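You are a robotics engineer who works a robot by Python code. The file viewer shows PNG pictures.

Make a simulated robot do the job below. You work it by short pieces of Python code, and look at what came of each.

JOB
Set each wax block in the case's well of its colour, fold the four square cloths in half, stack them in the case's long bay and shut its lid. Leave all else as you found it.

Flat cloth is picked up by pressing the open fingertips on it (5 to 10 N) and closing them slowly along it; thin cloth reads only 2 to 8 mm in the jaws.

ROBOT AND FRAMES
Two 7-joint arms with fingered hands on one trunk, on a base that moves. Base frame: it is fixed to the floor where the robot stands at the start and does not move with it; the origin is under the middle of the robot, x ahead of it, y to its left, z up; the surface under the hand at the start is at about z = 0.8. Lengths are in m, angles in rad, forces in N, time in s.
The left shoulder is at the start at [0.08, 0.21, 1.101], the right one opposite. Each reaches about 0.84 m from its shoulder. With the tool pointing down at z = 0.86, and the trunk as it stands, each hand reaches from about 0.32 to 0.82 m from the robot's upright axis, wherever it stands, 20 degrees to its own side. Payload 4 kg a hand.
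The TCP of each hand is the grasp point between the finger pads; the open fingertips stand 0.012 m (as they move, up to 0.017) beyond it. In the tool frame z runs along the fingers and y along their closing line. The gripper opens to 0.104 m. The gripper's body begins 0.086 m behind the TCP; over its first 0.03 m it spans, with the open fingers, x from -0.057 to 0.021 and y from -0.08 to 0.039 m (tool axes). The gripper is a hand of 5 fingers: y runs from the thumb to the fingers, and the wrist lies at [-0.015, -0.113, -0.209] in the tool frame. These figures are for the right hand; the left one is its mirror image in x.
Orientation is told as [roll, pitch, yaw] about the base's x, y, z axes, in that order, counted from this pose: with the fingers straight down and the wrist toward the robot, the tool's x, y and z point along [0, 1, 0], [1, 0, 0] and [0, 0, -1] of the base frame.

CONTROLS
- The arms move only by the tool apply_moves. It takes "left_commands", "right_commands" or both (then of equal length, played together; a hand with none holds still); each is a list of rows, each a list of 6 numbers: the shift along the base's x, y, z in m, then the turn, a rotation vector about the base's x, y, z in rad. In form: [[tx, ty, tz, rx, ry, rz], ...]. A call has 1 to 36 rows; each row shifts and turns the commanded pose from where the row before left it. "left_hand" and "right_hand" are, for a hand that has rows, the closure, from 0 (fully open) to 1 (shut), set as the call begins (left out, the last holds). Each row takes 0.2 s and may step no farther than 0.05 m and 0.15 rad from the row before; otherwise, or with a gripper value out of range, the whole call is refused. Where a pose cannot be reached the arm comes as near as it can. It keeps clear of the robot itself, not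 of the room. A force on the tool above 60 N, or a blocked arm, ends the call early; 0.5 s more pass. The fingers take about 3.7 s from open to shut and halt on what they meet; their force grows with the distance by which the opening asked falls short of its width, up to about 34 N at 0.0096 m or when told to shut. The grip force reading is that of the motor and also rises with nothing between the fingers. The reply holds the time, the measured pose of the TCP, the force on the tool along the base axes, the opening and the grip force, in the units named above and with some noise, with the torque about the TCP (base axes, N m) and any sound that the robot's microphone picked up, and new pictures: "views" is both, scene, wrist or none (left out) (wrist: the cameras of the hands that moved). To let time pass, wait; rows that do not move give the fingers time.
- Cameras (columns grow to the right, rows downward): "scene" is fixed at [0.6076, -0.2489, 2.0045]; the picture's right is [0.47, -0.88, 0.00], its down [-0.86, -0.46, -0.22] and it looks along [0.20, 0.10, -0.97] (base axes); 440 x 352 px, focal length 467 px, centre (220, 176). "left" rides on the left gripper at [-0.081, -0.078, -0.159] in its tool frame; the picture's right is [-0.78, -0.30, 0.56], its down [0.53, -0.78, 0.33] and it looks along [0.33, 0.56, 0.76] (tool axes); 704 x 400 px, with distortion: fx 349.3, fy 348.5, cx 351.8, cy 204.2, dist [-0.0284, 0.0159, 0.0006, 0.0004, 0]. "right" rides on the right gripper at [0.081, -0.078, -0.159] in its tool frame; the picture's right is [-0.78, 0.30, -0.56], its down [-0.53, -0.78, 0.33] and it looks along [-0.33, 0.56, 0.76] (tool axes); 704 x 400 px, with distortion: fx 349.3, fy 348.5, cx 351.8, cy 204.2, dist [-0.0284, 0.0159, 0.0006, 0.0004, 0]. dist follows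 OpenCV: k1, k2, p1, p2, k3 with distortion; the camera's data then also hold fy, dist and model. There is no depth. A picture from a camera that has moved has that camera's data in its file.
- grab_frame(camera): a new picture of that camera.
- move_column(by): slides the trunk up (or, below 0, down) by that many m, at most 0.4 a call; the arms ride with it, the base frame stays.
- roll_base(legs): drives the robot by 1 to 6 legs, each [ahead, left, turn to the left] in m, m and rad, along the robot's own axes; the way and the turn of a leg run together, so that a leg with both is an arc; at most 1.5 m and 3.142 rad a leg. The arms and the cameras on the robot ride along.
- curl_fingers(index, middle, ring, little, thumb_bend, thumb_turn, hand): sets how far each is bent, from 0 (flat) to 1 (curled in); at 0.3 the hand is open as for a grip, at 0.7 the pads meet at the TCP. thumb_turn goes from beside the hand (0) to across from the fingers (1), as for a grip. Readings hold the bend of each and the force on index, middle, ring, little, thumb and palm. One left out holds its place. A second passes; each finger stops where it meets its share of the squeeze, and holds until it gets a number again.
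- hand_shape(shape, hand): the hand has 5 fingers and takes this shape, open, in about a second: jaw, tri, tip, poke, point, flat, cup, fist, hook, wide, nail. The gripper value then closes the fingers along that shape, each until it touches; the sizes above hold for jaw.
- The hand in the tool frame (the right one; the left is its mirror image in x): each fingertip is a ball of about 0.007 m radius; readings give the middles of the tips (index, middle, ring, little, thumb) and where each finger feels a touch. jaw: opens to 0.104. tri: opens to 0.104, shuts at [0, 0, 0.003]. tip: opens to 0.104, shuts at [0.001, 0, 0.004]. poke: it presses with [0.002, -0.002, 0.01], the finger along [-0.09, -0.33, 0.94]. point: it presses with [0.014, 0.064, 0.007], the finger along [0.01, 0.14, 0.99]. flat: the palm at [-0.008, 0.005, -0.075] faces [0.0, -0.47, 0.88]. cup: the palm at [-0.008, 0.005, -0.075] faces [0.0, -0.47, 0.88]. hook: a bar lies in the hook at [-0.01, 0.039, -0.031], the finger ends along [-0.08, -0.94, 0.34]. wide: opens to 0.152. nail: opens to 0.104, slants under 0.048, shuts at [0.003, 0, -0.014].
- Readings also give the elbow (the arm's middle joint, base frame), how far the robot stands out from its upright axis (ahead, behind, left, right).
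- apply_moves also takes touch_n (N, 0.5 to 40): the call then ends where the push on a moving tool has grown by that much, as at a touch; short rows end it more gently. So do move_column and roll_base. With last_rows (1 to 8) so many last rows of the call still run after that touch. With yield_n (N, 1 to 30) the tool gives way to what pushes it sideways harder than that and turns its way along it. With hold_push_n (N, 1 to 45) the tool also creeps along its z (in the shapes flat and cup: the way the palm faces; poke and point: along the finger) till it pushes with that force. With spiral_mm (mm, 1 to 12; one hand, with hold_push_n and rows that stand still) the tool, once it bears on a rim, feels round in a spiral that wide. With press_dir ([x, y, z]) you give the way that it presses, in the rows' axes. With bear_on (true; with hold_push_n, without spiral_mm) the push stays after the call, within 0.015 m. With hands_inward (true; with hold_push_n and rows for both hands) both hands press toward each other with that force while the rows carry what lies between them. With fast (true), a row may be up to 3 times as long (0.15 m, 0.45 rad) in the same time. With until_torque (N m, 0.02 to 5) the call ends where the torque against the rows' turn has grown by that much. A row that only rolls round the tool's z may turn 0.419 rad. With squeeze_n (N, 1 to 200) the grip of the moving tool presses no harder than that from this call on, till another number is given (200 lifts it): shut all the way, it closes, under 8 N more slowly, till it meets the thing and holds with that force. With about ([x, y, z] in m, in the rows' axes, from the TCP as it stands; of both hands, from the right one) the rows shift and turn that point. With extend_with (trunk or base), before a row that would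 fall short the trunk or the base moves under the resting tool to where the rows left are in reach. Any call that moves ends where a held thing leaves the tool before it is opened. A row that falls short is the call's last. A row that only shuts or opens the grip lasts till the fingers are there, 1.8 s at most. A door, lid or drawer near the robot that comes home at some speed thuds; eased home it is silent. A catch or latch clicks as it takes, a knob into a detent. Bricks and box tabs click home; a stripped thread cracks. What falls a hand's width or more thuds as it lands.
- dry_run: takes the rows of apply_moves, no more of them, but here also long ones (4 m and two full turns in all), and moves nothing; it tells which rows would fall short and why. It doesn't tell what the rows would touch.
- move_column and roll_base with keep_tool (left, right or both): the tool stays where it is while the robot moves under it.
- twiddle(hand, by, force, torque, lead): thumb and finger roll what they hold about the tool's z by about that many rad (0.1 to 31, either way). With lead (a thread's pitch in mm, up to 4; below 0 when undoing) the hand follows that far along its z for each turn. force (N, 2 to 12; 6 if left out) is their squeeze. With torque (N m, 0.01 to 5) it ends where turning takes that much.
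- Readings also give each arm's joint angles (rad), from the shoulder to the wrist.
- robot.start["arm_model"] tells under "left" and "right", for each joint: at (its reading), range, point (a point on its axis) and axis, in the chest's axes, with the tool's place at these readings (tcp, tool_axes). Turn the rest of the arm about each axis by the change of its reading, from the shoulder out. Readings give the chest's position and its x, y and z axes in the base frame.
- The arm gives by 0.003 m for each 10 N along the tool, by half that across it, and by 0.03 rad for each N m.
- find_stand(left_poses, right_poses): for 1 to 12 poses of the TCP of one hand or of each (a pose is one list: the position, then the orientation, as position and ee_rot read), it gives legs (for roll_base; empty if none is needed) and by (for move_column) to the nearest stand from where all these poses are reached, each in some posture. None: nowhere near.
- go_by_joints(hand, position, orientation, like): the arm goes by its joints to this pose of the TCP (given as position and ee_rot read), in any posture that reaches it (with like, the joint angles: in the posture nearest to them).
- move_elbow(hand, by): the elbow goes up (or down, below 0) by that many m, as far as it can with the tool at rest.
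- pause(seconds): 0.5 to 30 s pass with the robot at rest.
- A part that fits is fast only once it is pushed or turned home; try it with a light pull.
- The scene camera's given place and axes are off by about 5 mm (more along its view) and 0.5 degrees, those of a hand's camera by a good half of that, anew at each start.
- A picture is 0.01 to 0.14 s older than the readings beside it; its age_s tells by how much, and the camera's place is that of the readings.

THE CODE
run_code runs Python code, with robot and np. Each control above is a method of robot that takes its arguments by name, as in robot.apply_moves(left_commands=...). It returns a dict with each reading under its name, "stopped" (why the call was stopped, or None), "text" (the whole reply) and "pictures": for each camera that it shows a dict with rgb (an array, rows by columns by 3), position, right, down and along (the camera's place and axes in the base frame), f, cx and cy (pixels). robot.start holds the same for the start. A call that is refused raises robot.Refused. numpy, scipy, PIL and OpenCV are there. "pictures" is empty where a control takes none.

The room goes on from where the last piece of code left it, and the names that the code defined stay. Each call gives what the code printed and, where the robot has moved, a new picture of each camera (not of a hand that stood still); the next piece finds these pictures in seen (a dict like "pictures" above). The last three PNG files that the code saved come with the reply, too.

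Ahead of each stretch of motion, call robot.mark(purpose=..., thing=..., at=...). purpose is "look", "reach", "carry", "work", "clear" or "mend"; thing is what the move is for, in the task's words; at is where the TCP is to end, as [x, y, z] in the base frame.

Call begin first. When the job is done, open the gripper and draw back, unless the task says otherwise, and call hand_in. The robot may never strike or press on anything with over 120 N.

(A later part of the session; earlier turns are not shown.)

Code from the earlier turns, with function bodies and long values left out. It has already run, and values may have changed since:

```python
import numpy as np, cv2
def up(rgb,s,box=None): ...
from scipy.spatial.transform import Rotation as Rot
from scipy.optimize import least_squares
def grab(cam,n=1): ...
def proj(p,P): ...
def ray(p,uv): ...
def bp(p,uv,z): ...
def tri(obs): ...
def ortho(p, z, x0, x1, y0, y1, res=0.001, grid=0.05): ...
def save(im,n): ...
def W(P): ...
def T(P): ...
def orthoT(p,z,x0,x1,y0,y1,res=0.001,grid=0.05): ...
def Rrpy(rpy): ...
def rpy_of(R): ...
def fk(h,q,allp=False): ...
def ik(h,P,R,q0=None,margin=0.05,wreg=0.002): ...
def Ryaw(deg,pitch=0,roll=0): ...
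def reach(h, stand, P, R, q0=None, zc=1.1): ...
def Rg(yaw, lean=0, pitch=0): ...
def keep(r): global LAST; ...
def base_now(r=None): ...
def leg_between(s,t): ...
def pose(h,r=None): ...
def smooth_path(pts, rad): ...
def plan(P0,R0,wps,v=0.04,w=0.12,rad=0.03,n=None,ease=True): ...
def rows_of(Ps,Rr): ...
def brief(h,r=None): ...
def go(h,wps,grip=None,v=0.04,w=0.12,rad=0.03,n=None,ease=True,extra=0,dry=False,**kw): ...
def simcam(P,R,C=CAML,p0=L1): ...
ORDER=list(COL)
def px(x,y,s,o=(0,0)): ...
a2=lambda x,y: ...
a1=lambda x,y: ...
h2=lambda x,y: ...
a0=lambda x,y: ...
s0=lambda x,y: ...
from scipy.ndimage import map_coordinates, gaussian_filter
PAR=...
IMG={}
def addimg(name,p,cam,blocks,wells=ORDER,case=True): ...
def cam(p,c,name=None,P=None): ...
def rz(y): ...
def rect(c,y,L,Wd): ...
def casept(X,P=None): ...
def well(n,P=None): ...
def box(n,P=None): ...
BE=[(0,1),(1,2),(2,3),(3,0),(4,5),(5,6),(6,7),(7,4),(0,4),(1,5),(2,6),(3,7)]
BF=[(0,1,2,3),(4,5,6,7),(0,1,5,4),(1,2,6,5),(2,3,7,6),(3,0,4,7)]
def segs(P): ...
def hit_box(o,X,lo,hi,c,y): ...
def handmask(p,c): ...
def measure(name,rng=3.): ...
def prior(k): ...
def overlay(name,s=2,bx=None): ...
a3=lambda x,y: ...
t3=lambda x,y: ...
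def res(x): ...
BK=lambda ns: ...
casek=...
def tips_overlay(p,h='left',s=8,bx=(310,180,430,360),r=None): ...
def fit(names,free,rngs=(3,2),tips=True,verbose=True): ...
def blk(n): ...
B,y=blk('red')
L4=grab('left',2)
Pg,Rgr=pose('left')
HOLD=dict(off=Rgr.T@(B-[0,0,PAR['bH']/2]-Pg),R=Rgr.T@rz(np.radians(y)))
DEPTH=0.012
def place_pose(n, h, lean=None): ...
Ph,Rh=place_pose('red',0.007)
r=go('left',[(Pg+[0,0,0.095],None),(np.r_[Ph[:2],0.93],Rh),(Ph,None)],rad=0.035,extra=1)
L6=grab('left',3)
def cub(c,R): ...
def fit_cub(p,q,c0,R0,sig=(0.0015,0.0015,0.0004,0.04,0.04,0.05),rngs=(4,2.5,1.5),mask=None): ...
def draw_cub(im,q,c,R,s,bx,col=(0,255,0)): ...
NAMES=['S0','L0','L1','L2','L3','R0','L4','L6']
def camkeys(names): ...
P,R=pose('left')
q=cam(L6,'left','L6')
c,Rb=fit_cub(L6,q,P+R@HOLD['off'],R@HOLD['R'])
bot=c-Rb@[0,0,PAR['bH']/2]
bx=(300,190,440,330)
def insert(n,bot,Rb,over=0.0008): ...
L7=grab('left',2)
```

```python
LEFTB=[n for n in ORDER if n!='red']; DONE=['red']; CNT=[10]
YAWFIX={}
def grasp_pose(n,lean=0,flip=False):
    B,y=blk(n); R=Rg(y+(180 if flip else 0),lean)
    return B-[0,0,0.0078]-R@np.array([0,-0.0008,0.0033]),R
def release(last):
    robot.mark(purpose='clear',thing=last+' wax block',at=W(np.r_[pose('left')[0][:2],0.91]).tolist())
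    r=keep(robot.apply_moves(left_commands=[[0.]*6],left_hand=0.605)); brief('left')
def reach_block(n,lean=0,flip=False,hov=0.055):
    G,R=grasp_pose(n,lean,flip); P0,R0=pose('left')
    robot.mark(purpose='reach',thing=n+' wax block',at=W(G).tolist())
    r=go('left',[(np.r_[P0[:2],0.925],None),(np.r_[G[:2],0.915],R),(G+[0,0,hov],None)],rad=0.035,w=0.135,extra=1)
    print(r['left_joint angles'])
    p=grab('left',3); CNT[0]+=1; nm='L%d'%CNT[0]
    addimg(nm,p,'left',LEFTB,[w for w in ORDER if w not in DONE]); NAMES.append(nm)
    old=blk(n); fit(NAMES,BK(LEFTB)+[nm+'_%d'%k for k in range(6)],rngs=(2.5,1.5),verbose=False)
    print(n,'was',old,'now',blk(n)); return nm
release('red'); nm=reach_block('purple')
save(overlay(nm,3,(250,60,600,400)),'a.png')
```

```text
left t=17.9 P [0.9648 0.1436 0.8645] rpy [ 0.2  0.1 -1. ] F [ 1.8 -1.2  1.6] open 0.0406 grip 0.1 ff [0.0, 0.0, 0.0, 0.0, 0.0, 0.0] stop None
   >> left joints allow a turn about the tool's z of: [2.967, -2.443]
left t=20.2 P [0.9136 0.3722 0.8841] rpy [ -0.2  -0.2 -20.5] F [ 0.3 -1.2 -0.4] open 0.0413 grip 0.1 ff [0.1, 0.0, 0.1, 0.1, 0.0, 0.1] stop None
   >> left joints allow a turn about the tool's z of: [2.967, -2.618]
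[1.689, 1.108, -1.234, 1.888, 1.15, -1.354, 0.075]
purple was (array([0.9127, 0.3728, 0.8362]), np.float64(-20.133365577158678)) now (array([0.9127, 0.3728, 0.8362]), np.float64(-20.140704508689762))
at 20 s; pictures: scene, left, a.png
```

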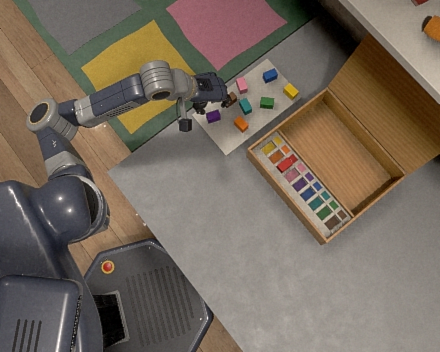

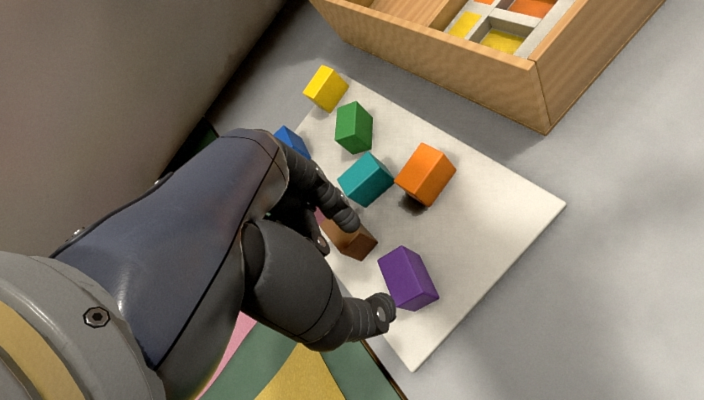

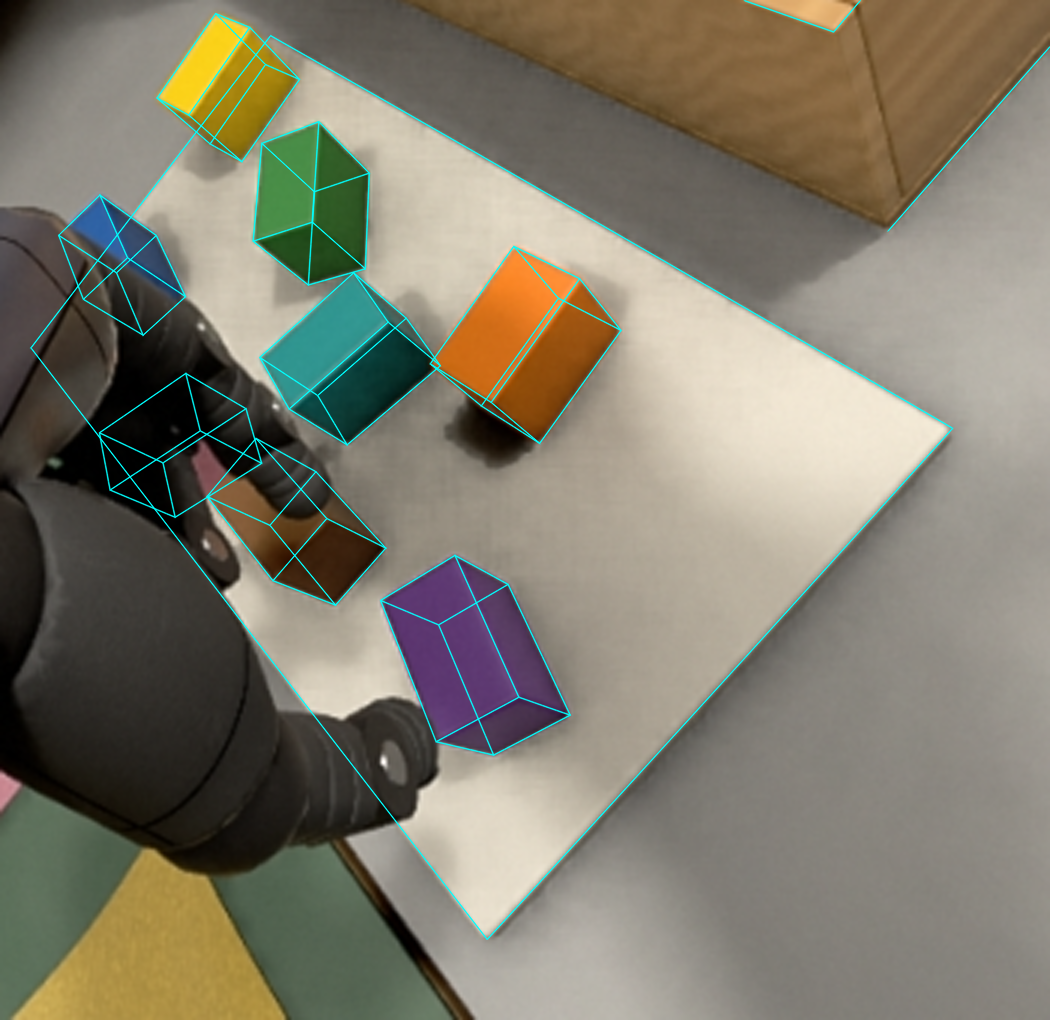

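```python
def grasp_pose(n,lean=0,flip=False):
    B,y=blk(n); R=Rg(y+(180 if flip else 0),lean)
    return B-[0,0,0.007]-R@np.array([0,-0.0008,0.0033]),R
def close_on(n,flip=False):
    global HOLD
    r=keep(robot.apply_moves(left_commands=[[0.]*6],left_hand=1.0,squeeze_n=9)); brief('left')
    assert 0.029<r['left_opening']<0.036 and r['left_grip_force']>5
    Pg,Rgr=pose('left'); B,y=blk(n)
    HOLD=dict(off=Rgr.T@(B-[0,0,PAR['bH']/2]-Pg),R=Rgr.T@rz(np.radians(y+(180 if flip else 0))))
    t=np.array(r['left_fingertips']); HOLD['off'][1]=(t[0,1]+t[4,1])/2+0.0005
    LEFTB.remove(n)
def carry(n):
    global BOT,RB
    Pg,_=pose('left'); robot.mark(purpose='carry',thing=n+' wax block',at=W(place_pose(n,-DEPTH)[0]).tolist())
    Ph,Rh=place_pose(n,0.007)
    r=go('left',[(np.r_[Pg[:2],0.93],None),(np.r_[Ph[:2],0.935],Rh),(Ph,None)],rad=0.035,w=0.135,extra=1)
    assert r['stopped'] is None and r['left_opening']>0.029
    p=grab('left',3); CNT[0]+=1; nm='L%d'%CNT[0]; i=ORDER.index(n)
    addimg(nm,p,'left',[],[w for w in ORDER[i+1:] if w not in DONE and ORDER[min(8,ORDER.index(w)+1)] not in DONE])
    fit([nm],[nm+'_%d'%k for k in range(6)],rngs=(2.5,1.5),tips=False); print('cam shift',np.array([PAR[nm+'_%d'%k] for k in range(6)]))
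    P,R=pose('left'); q=cam(p,'left',nm)
    c,RB=fit_cub(p,q,P+R@HOLD['off'],R@HOLD['R']); BOT=c-RB@[0,0,PAR['bH']/2]
    print('bottom minus well mm',(BOT-well(n))*1e3,np.degrees(Rot.from_matrix(RB@rz(-PAR['cy'])).as_rotvec()))
    bx=(280,160,480,340); save(draw_cub(overlay(nm,4,bx),q,c,RB,4,bx),'a.png')
    return np.abs(BOT-well(n))[:2].max()<0.003 and Rot.from_matrix(RB@rz(-PAR['cy'])).magnitude()<0.08
G,R=grasp_pose('purple'); go('left',[(G,R)],grip=0.55,v=0.03,extra=1); close_on('purple')
if carry('purple'):
    d=insert('purple',BOT,RB)
```

```text
left t=21.2 P [0.9133 0.3731 0.8331] rpy [ -0.1  -0.1 -20. ] F [ 1.5 -4.1  2.2] open 0.0458 grip 0.0 ff [0.1, 0.0, 0.0, 0.1, 0.0, 0.1] stop None
   >> left joints allow a turn about the tool's z of: [3.142, -2.618]
left t=22.7 P [0.9133 0.373  0.8334] rpy [ -0.1  -0.1 -20. ] F [ 1.5 -4.1  2.2] open 0.033 grip 8.9 ff [8.1, 0.1, 0.0, 0.0, 8.2, 0.0] stop None
   >> left joints allow a turn about the tool's z of: [3.142, -2.618]
left t=26.3 P [0.9633 0.084  0.8833] rpy [ 0.  -0.1 -0.2] F [-0.9 -1.7  1.6] open 0.0326 grip 9.2 ff [8.2, 0.0, 0.0, 0.0, 8.1, 0.1] stop None
   >> left joints allow a turn about the tool's z of: [2.793, -1.92]
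rng 2.5 {'L12': 376} cost 38.6 /pt 0.10
rng 1.5 {'L12': 388} cost 45.0 /pt 0.12
cam shift [ 0.0006 -0.0003 -0.0004  0.0002  0.0002 -0.0001]
cub fit n 50 cost/pt 0.14 d mm [-0.08  0.34  0.12] rot deg [-0.3  0.2  0.5]
bottom minus well mm [0.1868 0.6528 6.4777] [-0.1953  0.2015  0.5895]
left t=28.4 P [0.9629 0.0837 0.8647] rpy [ 0.1 -0.1 -0.7] F [ 1.5 -2.8  2.5] open 0.033 grip 9.0 ff [8.6, 0.0, 0.0, 0.0, 8.0, 0.0] stop None
   >> left joints allow a turn about the tool's z of: [2.793, -2.094]
sunk mm 12.1 of 12.0
at 28 s; pictures: scene, left, a.png
```

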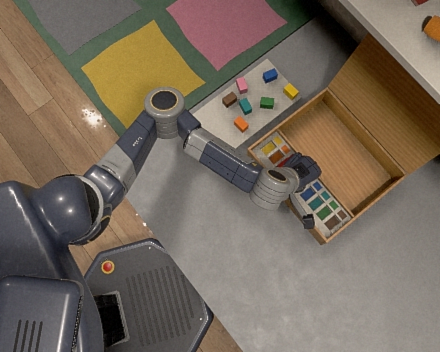

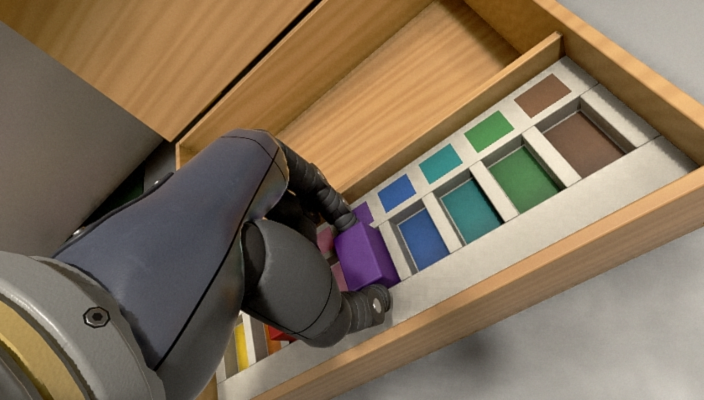

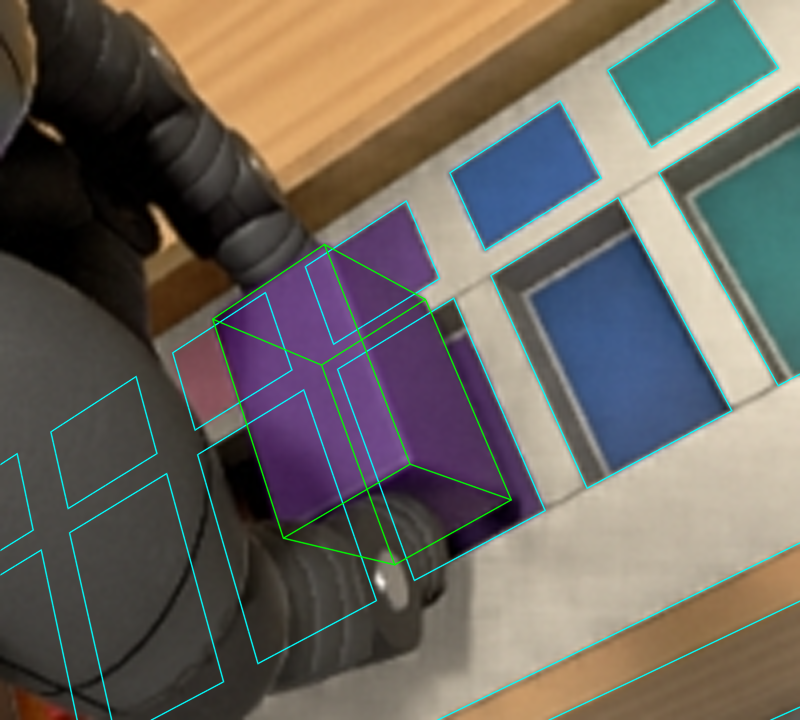

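```python
DONE.append('purple'); release('purple'); nm=reach_block('orange',hov=0.045)
save(overlay(nm,3,(250,60,600,400)),'b.png'); print(np.array([PAR[nm+'_%d'%k] for k in range(6)]))
G,R=grasp_pose('orange'); go('left',[(G,R)],grip=0.55,v=0.03,extra=1); close_on('orange')
if carry('orange'):
    d=insert('orange',BOT,RB)
```

```text
left t=29.5 P [0.9627 0.0834 0.8641] rpy [ 0.1 -0.1 -0.7] F [ 1.6 -3.5  0.7] open 0.0397 grip 0.1 ff [0.3, 0.0, 0.0, 0.0, 0.0, 0.0] stop None
   >> left joints allow a turn about the tool's z of: [2.793, -2.094]
left t=33.7 P [0.957  0.3071 0.8774] rpy [ -0.2   0.  -84.9] F [ 0.  -1.6  1.7] open 0.0422 grip 0.1 ff [0.0, 0.1, 0.1, 0.0, 0.1, 0.0] stop None
   >> left joints allow a turn about the tool's z of: [1.92, -4.014]
[1.243, 1.237, -1.133, 1.271, 1.7, -1.59, -1.101]
orange was (array([0.9565, 0.3083, 0.8362]), np.float64(-84.94601149971942)) now (array([0.9565, 0.3082, 0.8362]), np.float64(-85.05267166601135))
[-0.0001  0.0001 -0.0004  0.0002  0.0003 -0.0005]
left t=34.8 P [0.9562 0.3072 0.8329] rpy [ -0.    0.3 -85.5] F [ 1.2 -2.8  0.8] open 0.0464 grip 0.1 ff [0.0, 0.0, 0.1, 0.0, 0.0, 0.0] stop None
   >> left joints allow a turn about the tool's z of: [1.92, -2.443]
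left t=36.3 P [0.9562 0.3074 0.8331] rpy [ -0.    0.3 -85.5] F [ 1.2 -2.5  0.9] open 0.033 grip 8.7 ff [8.5, 0.0, 0.1, 0.0, 8.6, 0.1] stop None
   >> left joints allow a turn about the tool's z of: [1.92, -2.443]
left t=40.1 P [0.9631 0.1759 0.8834] rpy [ 0.   0.2 -0.9] F [ 0.7 -2.1  1.3] open 0.033 grip 8.5 ff [8.3, 0.0, 0.0, 0.0, 8.3, 0.1] stop None
   >> left joints allow a turn about the tool's z of: [3.316, -2.443]
rng 2.5 {'L14': 282} cost 21.6 /pt 0.08
rng 1.5 {'L14': 288} cost 27.5 /pt 0.10
cam shift [-0.0001 -0.0008 -0.0006  0.0004 -0.      0.0001]
cub fit n 50 cost/pt 0.12 d mm [-0.17 -0.11 -0.06] rot deg [-0.   1.1 -0.1]
bottom minus well mm [-0.8995 -0.0558  6.7006] [-0.009   0.9783 -0.1154]
left t=41.8 P [0.9646 0.176  0.8648] rpy [ 0.   0.2 -0.4] F [ 0.1 -0.6  4.1] open 0.033 grip 9.3 ff [8.4, 0.1, 0.0, 0.1, 8.7, 0.0] stop None
   >> left joints allow a turn about the tool's z of: [3.491, -2.269]
sunk mm 11.9 of 12.0
at 42 s; pictures: scene, left, b.png, a.png
```

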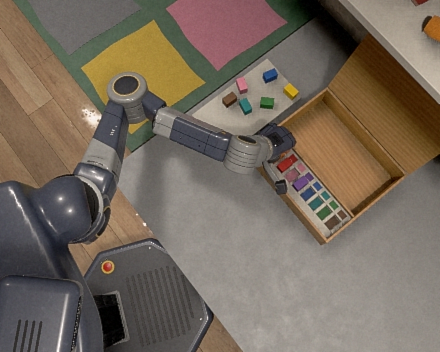

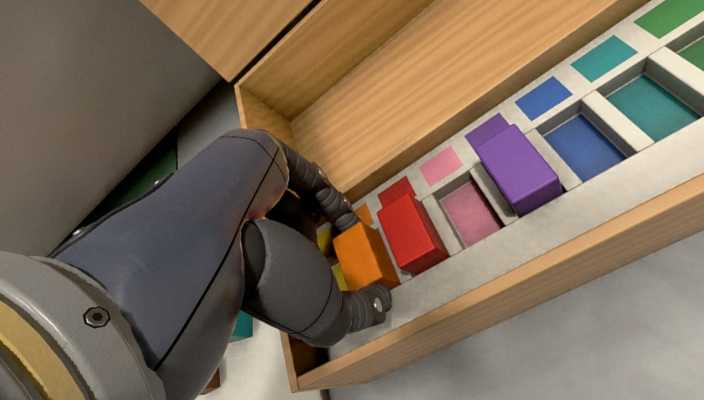

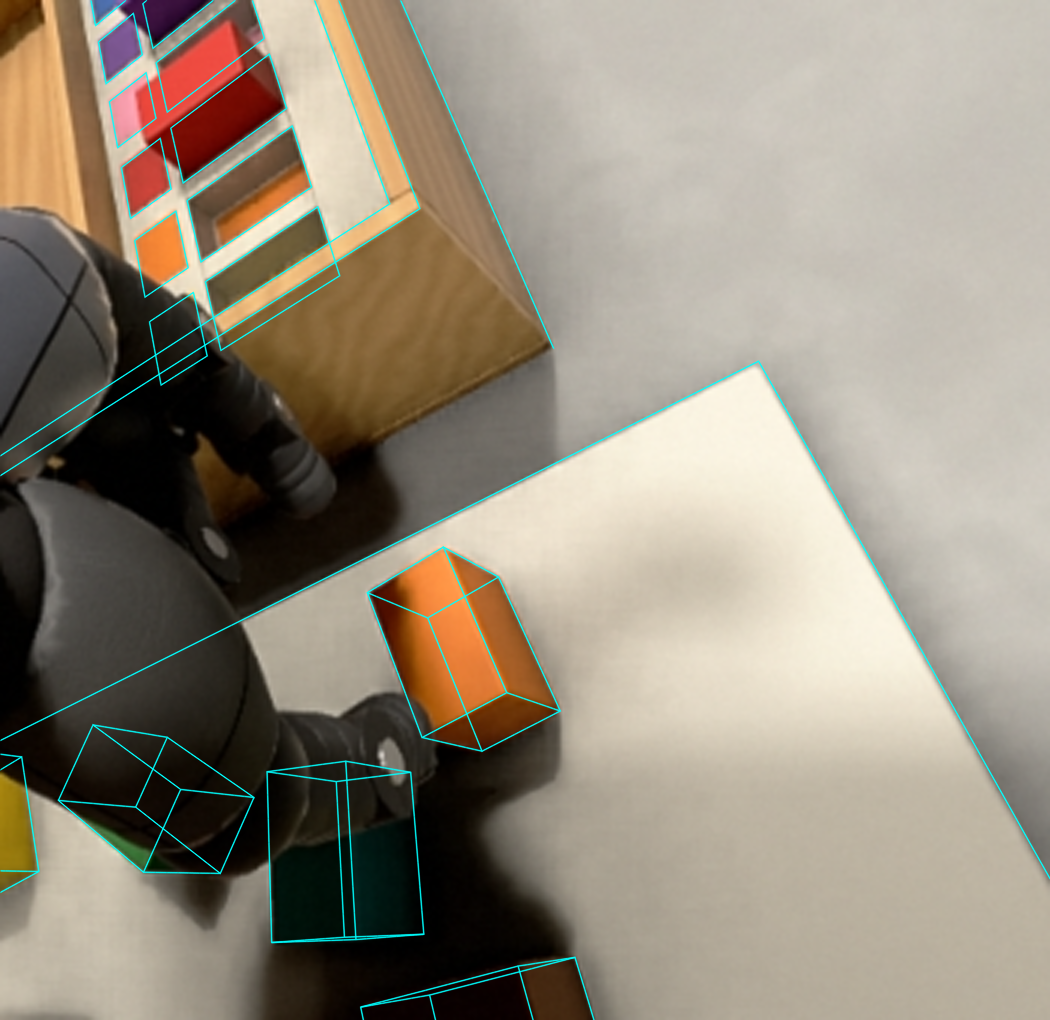

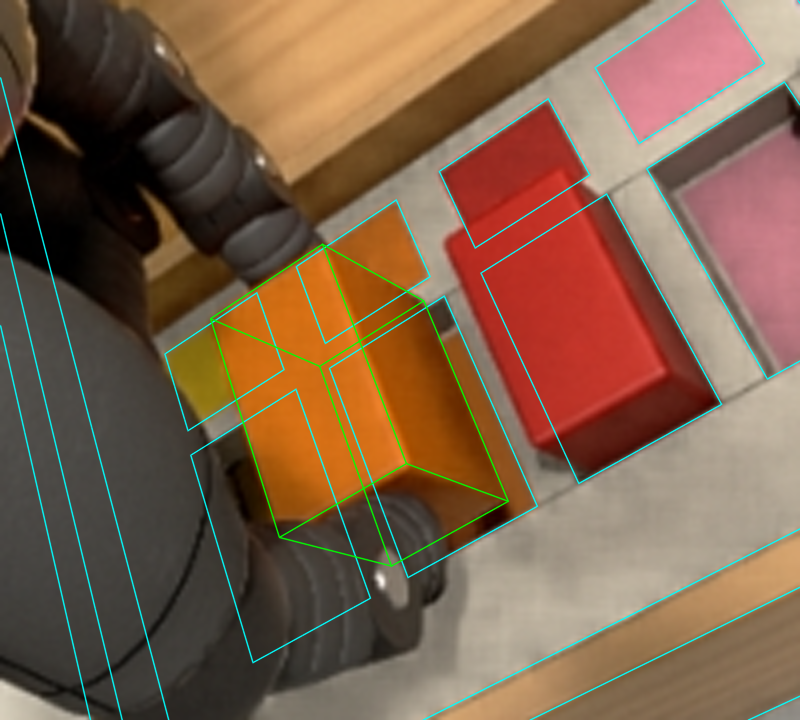

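```python
def do_block(last,n,lean=0,flip=False,g=0.55):
    DONE.append(last); release(last); nm=reach_block(n,lean,flip,hov=0.045)
    G,R=grasp_pose(n,lean,flip); P,Rn=pose('left')
    assert np.linalg.norm((P-G)[:2])<0.004 and Rot.from_matrix(Rn@R.T).magnitude()<0.08
    r=go('left',[(G,R)],grip=g,v=0.03,extra=1); assert abs(T(r['left_ft_force'])[2])<7
    close_on(n,flip)
    if carry(n): return insert(n,BOT,RB)>0.0105
    return False
ok=do_block('orange','green')
import shutil; shutil.copy('a.png','b.png')
if ok: ok=do_block('green','blue')
print(ok)
```

```text
left t=42.7 P [0.9646 0.176  0.8645] rpy [ 0.   0.2 -0.4] F [ 0.3 -1.3  3.1] open 0.0381 grip 0.1 ff [0.4, 0.0, 0.0, 0.0, 0.0, 0.0] stop None
   >> left joints allow a turn about the tool's z of: [3.491, -2.269]
left t=45.4 P [1.0509 0.3109 0.8768] rpy [  0.    0.1 -45.5] F [ 1.2 -0.9  0.3] open 0.0406 grip 0.0 ff [0.1, 0.1, 0.0, 0.0, 0.0, 0.0] stop None
   >> left joints allow a turn about the tool's z of: [1.047, -2.967]
[1.175, 1.293, -1.192, 1.194, 1.461, -1.225, -0.492]
green was (array([1.05  , 0.3112, 0.8362]), np.float64(-45.22479663154976)) now (array([1.05  , 0.3111, 0.8362]), np.float64(-44.9995954847343))
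left t=46.3 P [1.0501 0.3101 0.8329] rpy [  0.    0.1 -45. ] F [-0.4 -2.4  2.3] open 0.0461 grip 0.1 ff [0.0, 0.1, 0.1, 0.0, 0.1, 0.0] stop None
   >> left joints allow a turn about the tool's z of: [1.047, -2.967]
left t=47.8 P [1.0502 0.3102 0.833 ] rpy [  0.    0.1 -45. ] F [-0.4 -2.4  2.4] open 0.0317 grip 8.7 ff [8.6, 0.1, 0.0, 0.0, 8.5, 0.0] stop None
   >> left joints allow a turn about the tool's z of: [1.047, -2.967]
left t=51.9 P [ 0.9628 -0.0107  0.8836] rpy [ 0.3 -0.3 -0.3] F [-0.4 -3.5  1.5] open 0.0317 grip 8.7 ff [8.6, 0.1, 0.0, 0.0, 8.7, 0.0] stop None
   >> left joints allow a turn about the tool's z of: [2.443, -1.571]
rng 2.5 {'L16': 124} cost 11.0 /pt 0.09
rng 1.5 {'L16': 131} cost 16.4 /pt 0.12
cam shift [-0.0001  0.0005  0.      0.0001  0.      0.0001]
cub fit n 46 cost/pt 0.12 d mm [-0.1  -0.09  0.02] rot deg [-0.8  0.2 -0.4]
bottom minus well mm [ 0.2296 -0.6465  7.0826] [-0.5264 -0.1903 -0.2323]
left t=53.4 P [ 0.9621 -0.0094  0.8645] rpy [ 0.2 -0.4 -0.3] F [ 1.1 -2.4  1.6] open 0.0317 grip 8.9 ff [9.0, 0.1, 0.0, 0.0, 8.7, 0.0] stop None
   >> left joints allow a turn about the tool's z of: [2.443, -1.571]
sunk mm 12.0 of 12.0
left t=54.5 P [ 0.9625 -0.0091  0.8641] rpy [ 0.3 -0.3 -0.3] F [ 0.7 -2.1  0.9] open 0.041 grip 0.2 ff [0.4, 0.0, 0.1, 0.0, 0.6, 0.0] stop None
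   >> left joints allow a turn about the tool's z of: [2.443, -1.571]
left t=58.0 P [1.1097 0.3655 0.8769] rpy [ -0.4   0.3 -14.4] F [-0.  -2.2  2.6] open 0.0429 grip 0.2 ff [0.0, 0.0, 0.1, 0.1, 0.0, 0.0] stop None
   >> left joints allow a turn about the tool's z of: [0.873, -1.92]
[1.129, 1.36, -1.248, 1.063, 1.218, -1.098, 0.023]
blue was (array([1.1081, 0.3668, 0.8362]), np.float64(-14.529737030621206)) now (array([1.1081, 0.3668, 0.8362]), np.float64(-14.503471338833576))
left t=59.0 P [1.1086 0.3669 0.8324] rpy [  0.1   0.1 -14.3] F [-0.5 -2.6  1.3] open 0.0467 grip 0.0 ff [0.1, 0.0, 0.1, 0.1, 0.0, 0.0] stop None
   >> left joints allow a turn about the tool's z of: [0.873, -1.92]
left t=60.5 P [1.1085 0.3669 0.833 ] rpy [  0.1   0.1 -14.3] F [-0.7 -2.5  1.6] open 0.032 grip 9.4 ff [8.0, 0.0, 0.0, 0.0, 8.1, 0.1] stop None
   >> left joints allow a turn about the tool's z of: [0.873, -1.92]
left t=64.2 P [0.9639 0.053  0.8838] rpy [ 0.1  0.  -0.4] F [ 0.  -2.1 -0.3] open 0.0314 grip 8.7 ff [8.1, 0.0, 0.1, 0.0, 8.0, 0.1] stop None
   >> left joints allow a turn about the tool's z of: [2.793, -1.745]
rng 2.5 {'L18': 141} cost 29.9 /pt 0.21
rng 1.5 {'L18': 153} cost 37.5 /pt 0.25
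cam shift [ 0.0002 -0.0001 -0.0002  0.      0.0001 -0.0002]
cub fit n 49 cost/pt 0.21 d mm [-0.19  0.54 -0.06] rot deg [-0.1 -0.3  0.5]
bottom minus well mm [0.5269 1.0816 7.2009] [-0.1225 -0.4609  0.3781]
left t=65.6 P [0.9629 0.0518 0.8647] rpy [ 0.1  0.  -0.4] F [ 1.8 -3.2  1.9] open 0.0317 grip 9.6 ff [8.5, 0.0, 0.0, 0.0, 8.1, 0.0] stop None
   >> left joints allow a turn about the tool's z of: [2.793, -1.92]
sunk mm 11.9 of 12.0
True
at 66 s; pictures: scene, left, b.png, a.png
```

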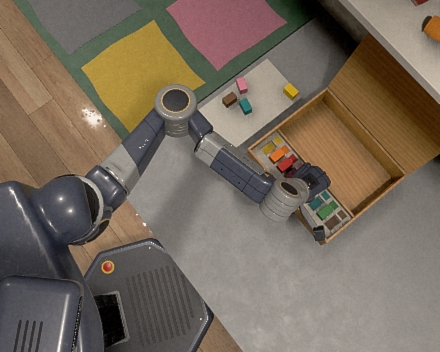

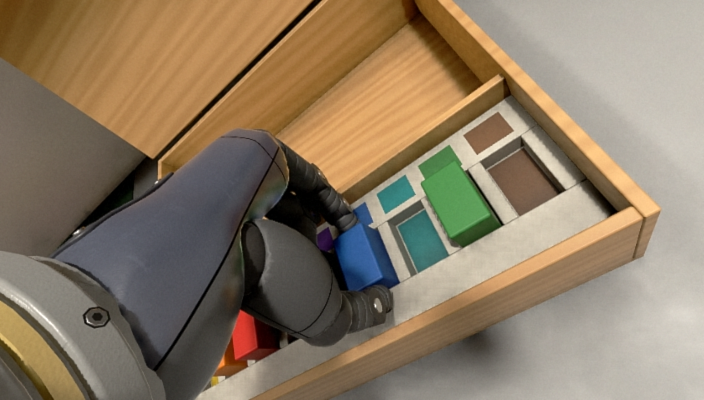

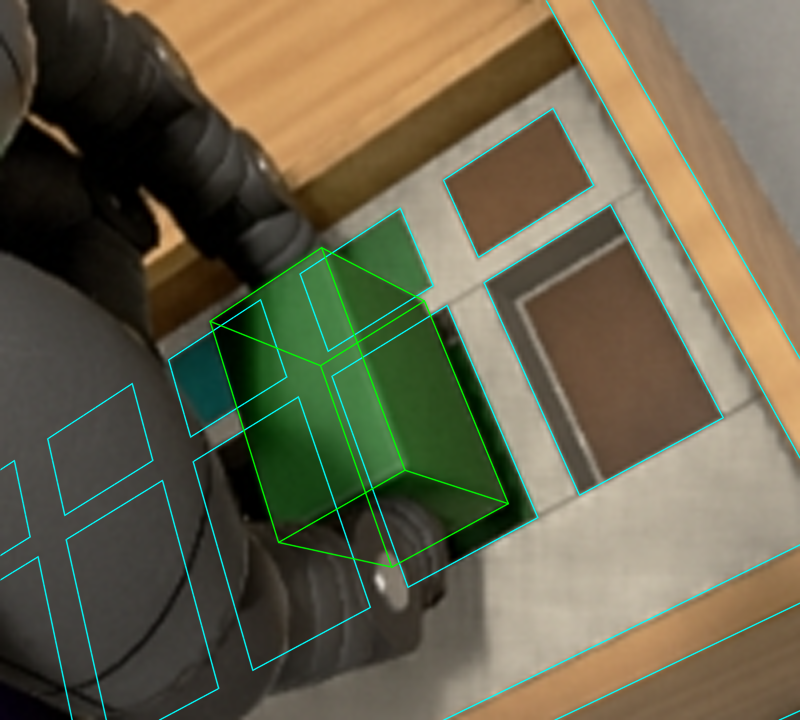

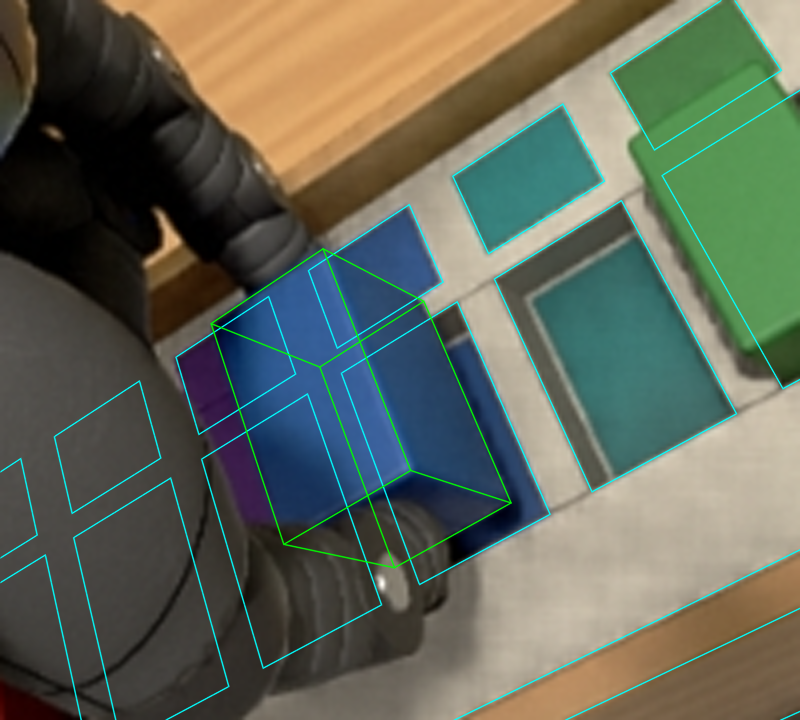

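```python
P0,R0_=pose('left')
for n,lean,flip in [('teal',0,False),('teal',0,True),('pink',0,False),('yellow',0,False),('yellow',15,False)]:
    G,R=grasp_pose(n,lean,flip); print(n,lean,flip)
    r=go('left',[(np.r_[P0[:2],0.925],None),(np.r_[G[:2],0.915],R),(G,None)],rad=0.035,w=0.135,dry=True)
```

```text
teal 0 False
15 every row is in reach
left fingertips at the last pose, as now bent (base frame): [[1.065, -0.059, 0.827], [1.043, -0.074, 0.89], [1.029, -0.066, 0.896], [1.019, -0.06, 0.902], [1.038, -0.096, 0.828]]
teal 0 True
18 every row is in reach
left fingertips at the last pose, as now bent (base frame): [[1.039, -0.096, 0.827], [1.061, -0.081, 0.89], [1.075, -0.089, 0.896], [1.085, -0.095, 0.902], [1.066, -0.059, 0.828]]
pink 0 False
14 every row is in reach
left fingertips at the last pose, as now bent (base frame): [[1.117, -0.023, 0.827], [1.093, -0.036, 0.89], [1.08, -0.027, 0.896], [1.071, -0.019, 0.902], [1.086, -0.057, 0.828]]
yellow 0 False
16 left hand would fall short: row 14 (row 14: joint 4 at its end (1 is at the shoulder); short by 0.03 m and 0.052 rad; no clear posture reaches the last pose from here; it does with the base 0.1 m ahead and 0.0 to the left; it does with the tool turned by [0.227, -0.471, 0.0] rad about the base axes; with extend_with the robot looks for a place from which the rows are in reach)
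left fingertips at the last pose, as now bent (base frame): [[1.14, -0.187, 0.827], [1.157, -0.166, 0.89], [1.173, -0.17, 0.896], [1.184, -0.173, 0.902], [1.155, -0.144, 0.828]]
yellow 15 False
16 every row is in reach
left fingertips at the last pose, as now bent (base frame): [[1.14, -0.188, 0.827], [1.141, -0.162, 0.89], [1.155, -0.164, 0.9], [1.164, -0.167, 0.909], [1.155, -0.144, 0.828]]
at 66 s; pictures: scene
```

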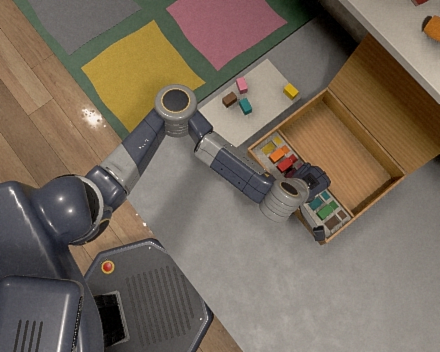

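```python
ok=do_block('blue','teal',g=0.57); print(ok)
```

```text
left t=66.7 P [0.9626 0.0515 0.8641] rpy [ 0.1  0.  -0.4] F [ 1.2 -3.3  1.3] open 0.0406 grip 0.1 ff [1.1, 0.0, 0.0, 0.1, 0.6, 0.2] stop None
   >> left joints allow a turn about the tool's z of: [2.793, -1.92]
left t=69.9 P [0.9995 0.3416 0.877 ] rpy [ 0.1 -0.1 77. ] F [-0.3 -1.9  2. ] open 0.0419 grip 0.1 ff [0.1, 0.0, 0.1, 0.0, 0.1, 0.0] stop None
   >> left joints allow a turn about the tool's z of: [3.665, -1.396]
[0.922, 1.676, -1.749, 1.349, 1.173, -1.78, 2.136]
teal was (array([0.9987, 0.3399, 0.8362]), np.float64(77.3530369050605)) now (array([0.9987, 0.3399, 0.8362]), np.float64(77.38979259412534))
left t=70.9 P [0.9988 0.34   0.8322] rpy [ 0.2 -0.1 77.4] F [ 0.  -3.9  1. ] open 0.0448 grip 0.0 ff [0.0, 0.0, 0.0, 0.1, 0.0, 0.0] stop None
   >> left joints allow a turn about the tool's z of: [3.84, -1.396]
left t=72.4 P [0.9985 0.34   0.8327] rpy [ 0.2 -0.1 77.5] F [-0.  -4.   1.3] open 0.0307 grip 8.6 ff [7.7, 0.1, 0.0, 0.0, 7.8, 0.0] stop None
   >> left joints allow a turn about the tool's z of: [3.84, -1.396]
left t=76.0 P [0.9618 0.0216 0.883 ] rpy [-0.1 -0.1 -0.4] F [-0.2 -3.6 -0.5] open 0.0307 grip 9.1 ff [7.9, 0.0, 0.0, 0.0, 7.9, 0.0] stop None
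   >> left joints allow a turn about the tool's z of: [2.618, -1.571]
rng 2.5 {'L20': 137} cost 15.1 /pt 0.11
rng 1.5 {'L20': 147} cost 23.0 /pt 0.16
cam shift [-0.      0.0003 -0.0001  0.      0.0001 -0.0001]
cub fit n 40 cost/pt 0.17 d mm [0.3  0.28 0.03] rot deg [0.5 0.6 0.2]
bottom minus well mm [-0.3921  0.4912  6.7975] [0.1642 0.6498 0.1134]
left t=77.4 P [0.9627 0.0205 0.8644] rpy [-0.1 -0.1 -0.3] F [ 1.3 -3.   4.3] open 0.031 grip 9.4 ff [8.6, 0.1, 0.1, 0.1, 8.0, 0.1] stop None
   >> left joints allow a turn about the tool's z of: [2.618, -1.745]
sunk mm 11.8 of 12.0
True
at 77 s; pictures: scene, left, a.png
```

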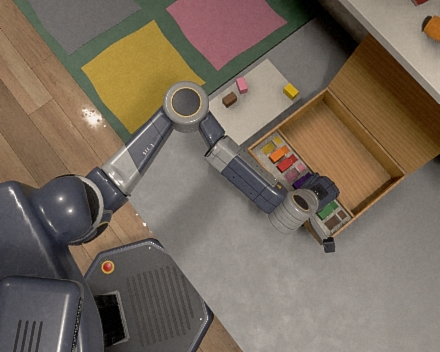

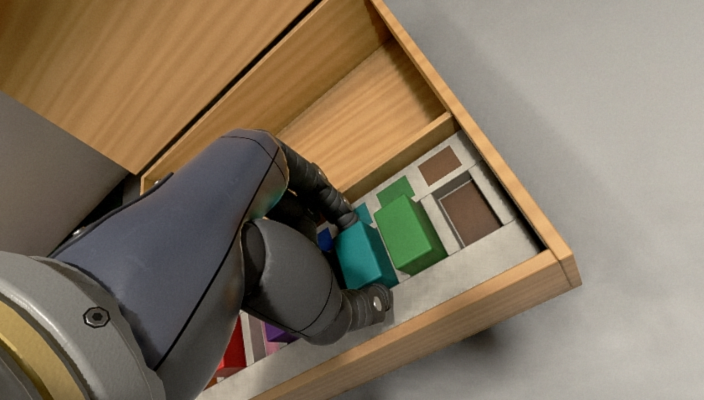

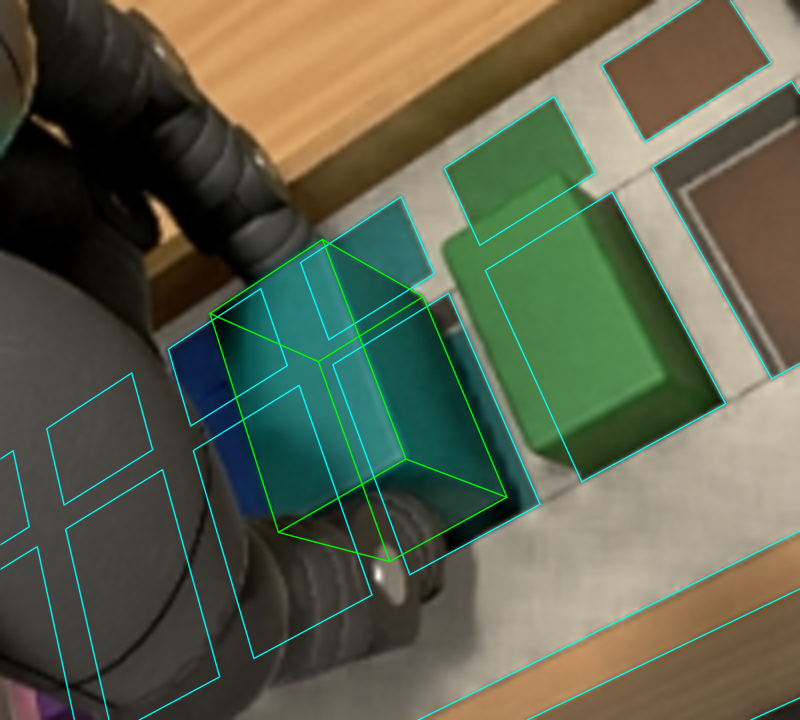

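```python
ok=do_block('teal','pink'); shutil.copy('a.png','b.png')
if ok: ok=do_block('pink','brown')
print(ok)
```

```text
left t=78.5 P [0.9625 0.0203 0.864 ] rpy [-0.1 -0.1 -0.3] F [ 0.9 -3.5  4.3] open 0.0419 grip 0.0 ff [0.9, 0.1, 0.1, 0.0, 0.6, 0.0] stop None
   >> left joints allow a turn about the tool's z of: [2.618, -1.745]
left t=82.4 P [1.0289 0.3948 0.877 ] rpy [ 0.   0.  69.6] F [-1.4 -2.   0.2] open 0.0429 grip 0.0 ff [0.1, 0.1, 0.1, 0.1, 0.0, 0.0] stop None
   >> left joints allow a turn about the tool's z of: [3.142, -1.222]
[1.033, 1.648, -1.712, 1.293, 1.066, -1.651, 1.876]
pink was (array([1.0294, 0.3935, 0.8362]), np.float64(69.73277917631589)) now (array([1.0295, 0.3934, 0.8362]), np.float64(69.66438402623137))
left t=83.6 P [1.0301 0.3934 0.8326] rpy [ 0.   0.  69.6] F [ 1.3 -0.4  0.7] open 0.047 grip 0.1 ff [0.1, 0.0, 0.1, 0.1, 0.1, 0.0] stop None
   >> left joints allow a turn about the tool's z of: [3.142, -1.222]
left t=85.1 P [1.0301 0.3936 0.8328] rpy [ 0.   0.  69.6] F [ 1.3 -0.4  0.8] open 0.0339 grip 9.0 ff [7.8, 0.1, 0.0, 0.1, 7.9, 0.1] stop None
   >> left joints allow a turn about the tool's z of: [3.142, -1.222]
left t=88.6 P [0.9635 0.1134 0.8833] rpy [-0.1  0.3 -0.5] F [-0.2 -2.5 -0.1] open 0.0333 grip 8.8 ff [7.7, 0.0, 0.1, 0.1, 7.7, 0.0] stop None
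   >> left joints allow a turn about the tool's z of: [2.793, -2.269]
rng 2.5 {'L22': 145} cost 21.4 /pt 0.15
rng 1.5 {'L22': 152} cost 27.7 /pt 0.18
cam shift [-0.0001 -0.0008 -0.0005  0.0002  0.0002 -0.0001]
cub fit n 52 cost/pt 0.15 d mm [ 0.19 -0.32  0.03] rot deg [-1.4 -0.4 -0.8]
bottom minus well mm [-0.1987 -0.9978  7.001 ] [-1.4754 -0.1344 -0.821 ]
left t=90.0 P [0.9637 0.1144 0.8645] rpy [ 0.4 -0.1  0.5] F [ 0.  -3.4  4.8] open 0.0323 grip 9.1 ff [8.7, 0.1, 0.0, 0.0, 7.9, 0.0] stop None
   >> left joints allow a turn about the tool's z of: [2.967, -2.269]
sunk mm 11.8 of 12.0
left t=91.3 P [0.9639 0.1147 0.8641] rpy [0.4 0.  0.5] F [ 0.2 -3.3  3.4] open 0.0416 grip 0.2 ff [1.4, 0.1, 0.0, 0.0, 0.0, 0.0] stop None
   >> left joints allow a turn about the tool's z of: [2.967, -2.269]
left t=93.8 P [0.978  0.3829 0.8766] rpy [-0.4  0.  -1.9] F [-1.6 -1.9  1.8] open 0.0416 grip 0.1 ff [0.0, 0.1, 0.0, 0.1, 0.0, 0.1] stop None
   >> left joints allow a turn about the tool's z of: [2.443, -2.967]
[1.559, 1.527, -1.566, 1.721, 1.171, -1.031, 0.632]
brown was (array([0.9775, 0.3824, 0.8362]), np.float64(-1.726679271698226)) now (array([0.9774, 0.3824, 0.8362]), np.float64(-1.6862396606854622))
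left t=95.1 P [0.9787 0.3814 0.8328] rpy [ 0.  -0.1 -1.9] F [ 1.6 -1.9  3.3] open 0.0474 grip 0.1 ff [0.0, 0.1, 0.0, 0.1, 0.1, 0.1] stop None
   >> left joints allow a turn about the tool's z of: [2.967, -2.793]
left t=96.6 P [0.9786 0.3818 0.8331] rpy [ 0.  -0.2 -1.9] F [ 1.5 -2.   3.2] open 0.0326 grip 8.4 ff [7.5, 0.1, 0.0, 0.1, 7.4, 0.0] stop None
   >> left joints allow a turn about the tool's z of: [2.967, -2.793]
left t=100.7 P [ 0.9619 -0.0409  0.8835] rpy [ 0.3  0.  -0.2] F [ 0.9 -2.8  3.3] open 0.0323 grip 9.6 ff [7.5, 0.1, 0.1, 0.1, 7.5, 0.0] stop None
   >> left joints allow a turn about the tool's z of: [2.269, -1.222]
rng 2.5 {'L24': 40} cost 6.9 /pt 0.17
rng 1.5 {'L24': 49} cost 12.8 /pt 0.26
cam shift [-0.0004  0.0002  0.      0.0001  0.0002 -0.0002]
cub fit n 42 cost/pt 0.19 d mm [-1.01 -0.25 -0.06] rot deg [-0.7  0.1 -0.7]
bottom minus well mm [-1.3634  0.0438  6.8076] [-0.4385  0.277  -0.2278]
left t=102.1 P [ 0.9637 -0.0408  0.8648] rpy [ 0.3  0.  -0.3] F [-0.5 -2.3  2.6] open 0.0326 grip 9.0 ff [7.5, 0.0, 0.0, 0.1, 8.0, 0.1] stop None
   >> left joints allow a turn about the tool's z of: [2.269, -1.222]
sunk mm 11.9 of 12.0
True
at 102 s; pictures: scene, left, b.png, a.png
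```

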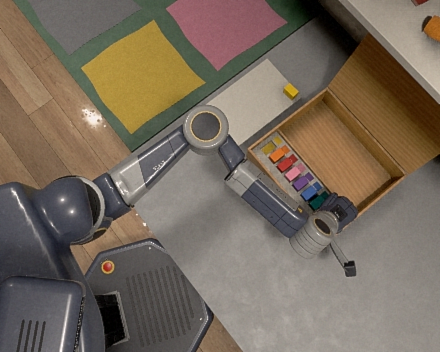

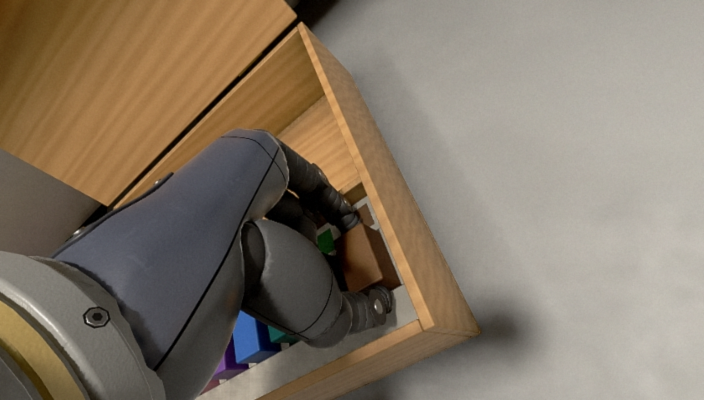

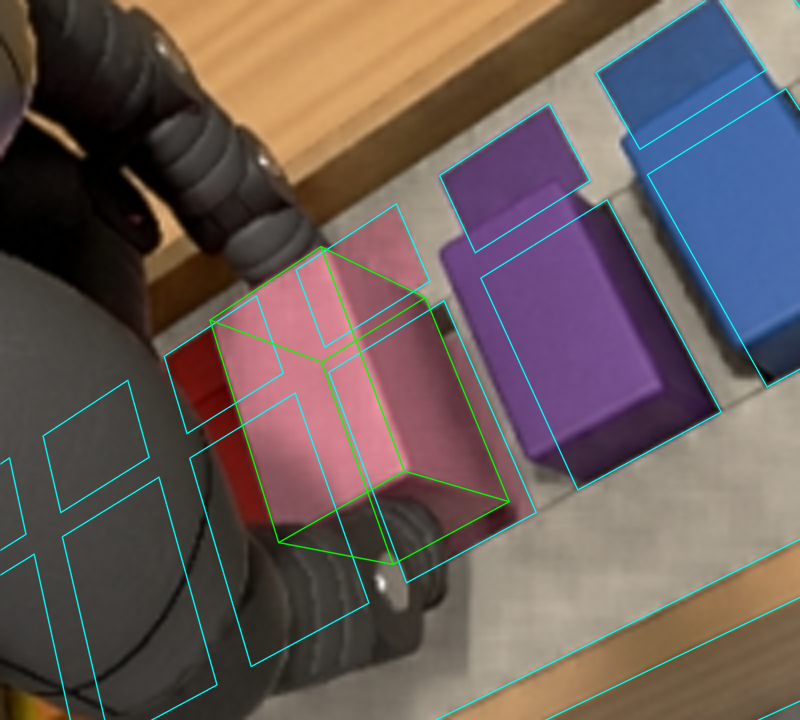

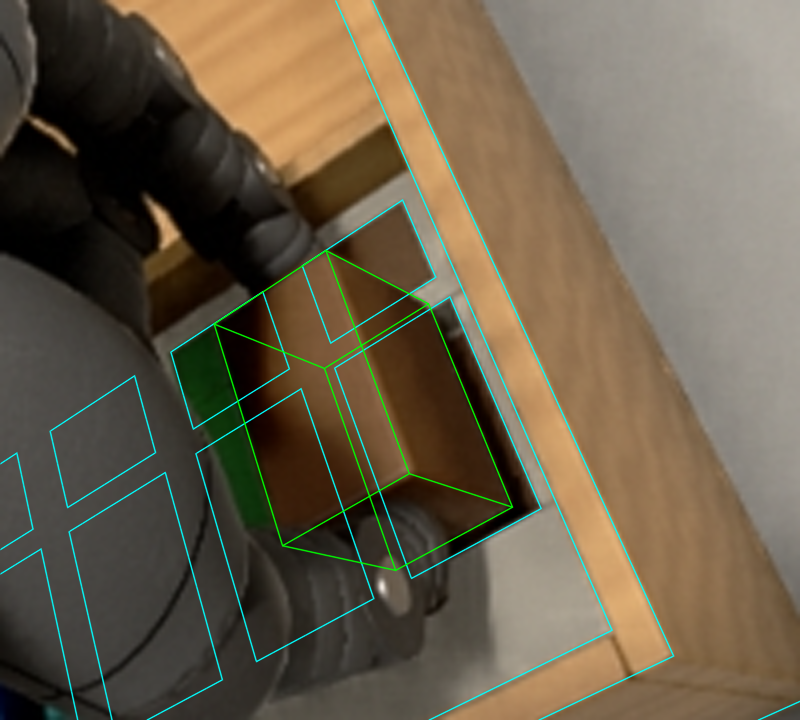

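```python
ok=do_block('brown','yellow',lean=15,g=0.57); print(ok)
```

```text
left t=103.3 P [ 0.9639 -0.0404  0.8642] rpy [ 0.3  0.  -0.3] F [-0.3 -2.2  1.3] open 0.0403 grip 0.1 ff [0.6, 0.0, 0.1, 0.0, 0.1, 0.0] stop None
   >> left joints allow a turn about the tool's z of: [2.269, -1.222]
left t=107.3 P [1.1196 0.295  0.8778] rpy [ 14.7   0.1 -85.6] F [ 0.5 -3.9  1.9] open 0.0416 grip 0.1 ff [0.0, 0.0, 0.0, 0.0, 0.0, 0.1] stop None
   >> left joints allow a turn about the tool's z of: [0.349, -3.491]
[0.878, 1.456, -1.281, 0.592, 1.883, -1.318, -1.553]
yellow was (array([1.1211, 0.2955, 0.8362]), np.float64(-85.6984058629993)) now (array([1.1211, 0.2955, 0.8362]), np.float64(-85.67871031743154))
left t=108.2 P [1.1201 0.294  0.8316] rpy [ 14.9  -0.3 -85.6] F [ 1.7 -3.   1.5] open 0.0445 grip 0.0 ff [0.1, 0.0, 0.1, 0.0, 0.1, 0.1] stop None
   >> left joints allow a turn about the tool's z of: [0.349, -0.873]
left t=109.5 P [1.1203 0.2939 0.8321] rpy [ 14.9  -0.3 -85.6] F [ 1.7 -2.8  1.5] open 0.0339 grip 9.0 ff [7.3, 0.0, 0.0, 0.0, 7.2, 0.0] stop None
   >> left joints allow a turn about the tool's z of: [0.349, -0.873]
left t=113.2 P [0.963  0.2063 0.8823] rpy [15.2  0.  -0.4] F [ 1.9 -2.9  0.8] open 0.0317 grip 9.2 ff [7.7, 0.0, 0.0, 0.1, 7.8, 0.0] stop None
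   >> left joints allow a turn about the tool's z of: [2.793, -2.094]
rng 2.5 {'L26': 25} cost 14.7 /pt 0.59
rng 1.5 {'L26': 24} cost 5.4 /pt 0.22
cam shift [-0.0002  0.      0.     -0.      0.0001  0.    ]
cub fit n 56 cost/pt 0.16 d mm [-0.84  0.22  0.12] rot deg [ 0.5  1.1 -0.7]
bottom minus well mm [-1.9345  0.4772  6.7975] [ 0.7987  1.3497 -0.6958]
left t=115.0 P [0.9651 0.2055 0.8649] rpy [15.1 -0.1  0.4] F [ 0.3 -1.6  1. ] open 0.032 grip 8.6 ff [8.2, 0.1, 0.1, 0.0, 8.3, 0.0] stop stopped in row 5 (left hand): the force on the tool changed by as much as was asked; the commanded pose now lies on the row's line, as far along as the tool got
   >> left joints allow a turn about the tool's z of: [2.793, -2.269]
   >> stopped in row 5 (left hand): the force on the tool changed by as much as was asked; the commanded pose now lies on the row's line, as far along as the tool got
sunk mm 10.6 of 12.0
True
at 115 s; pictures: scene, left, a.png
```

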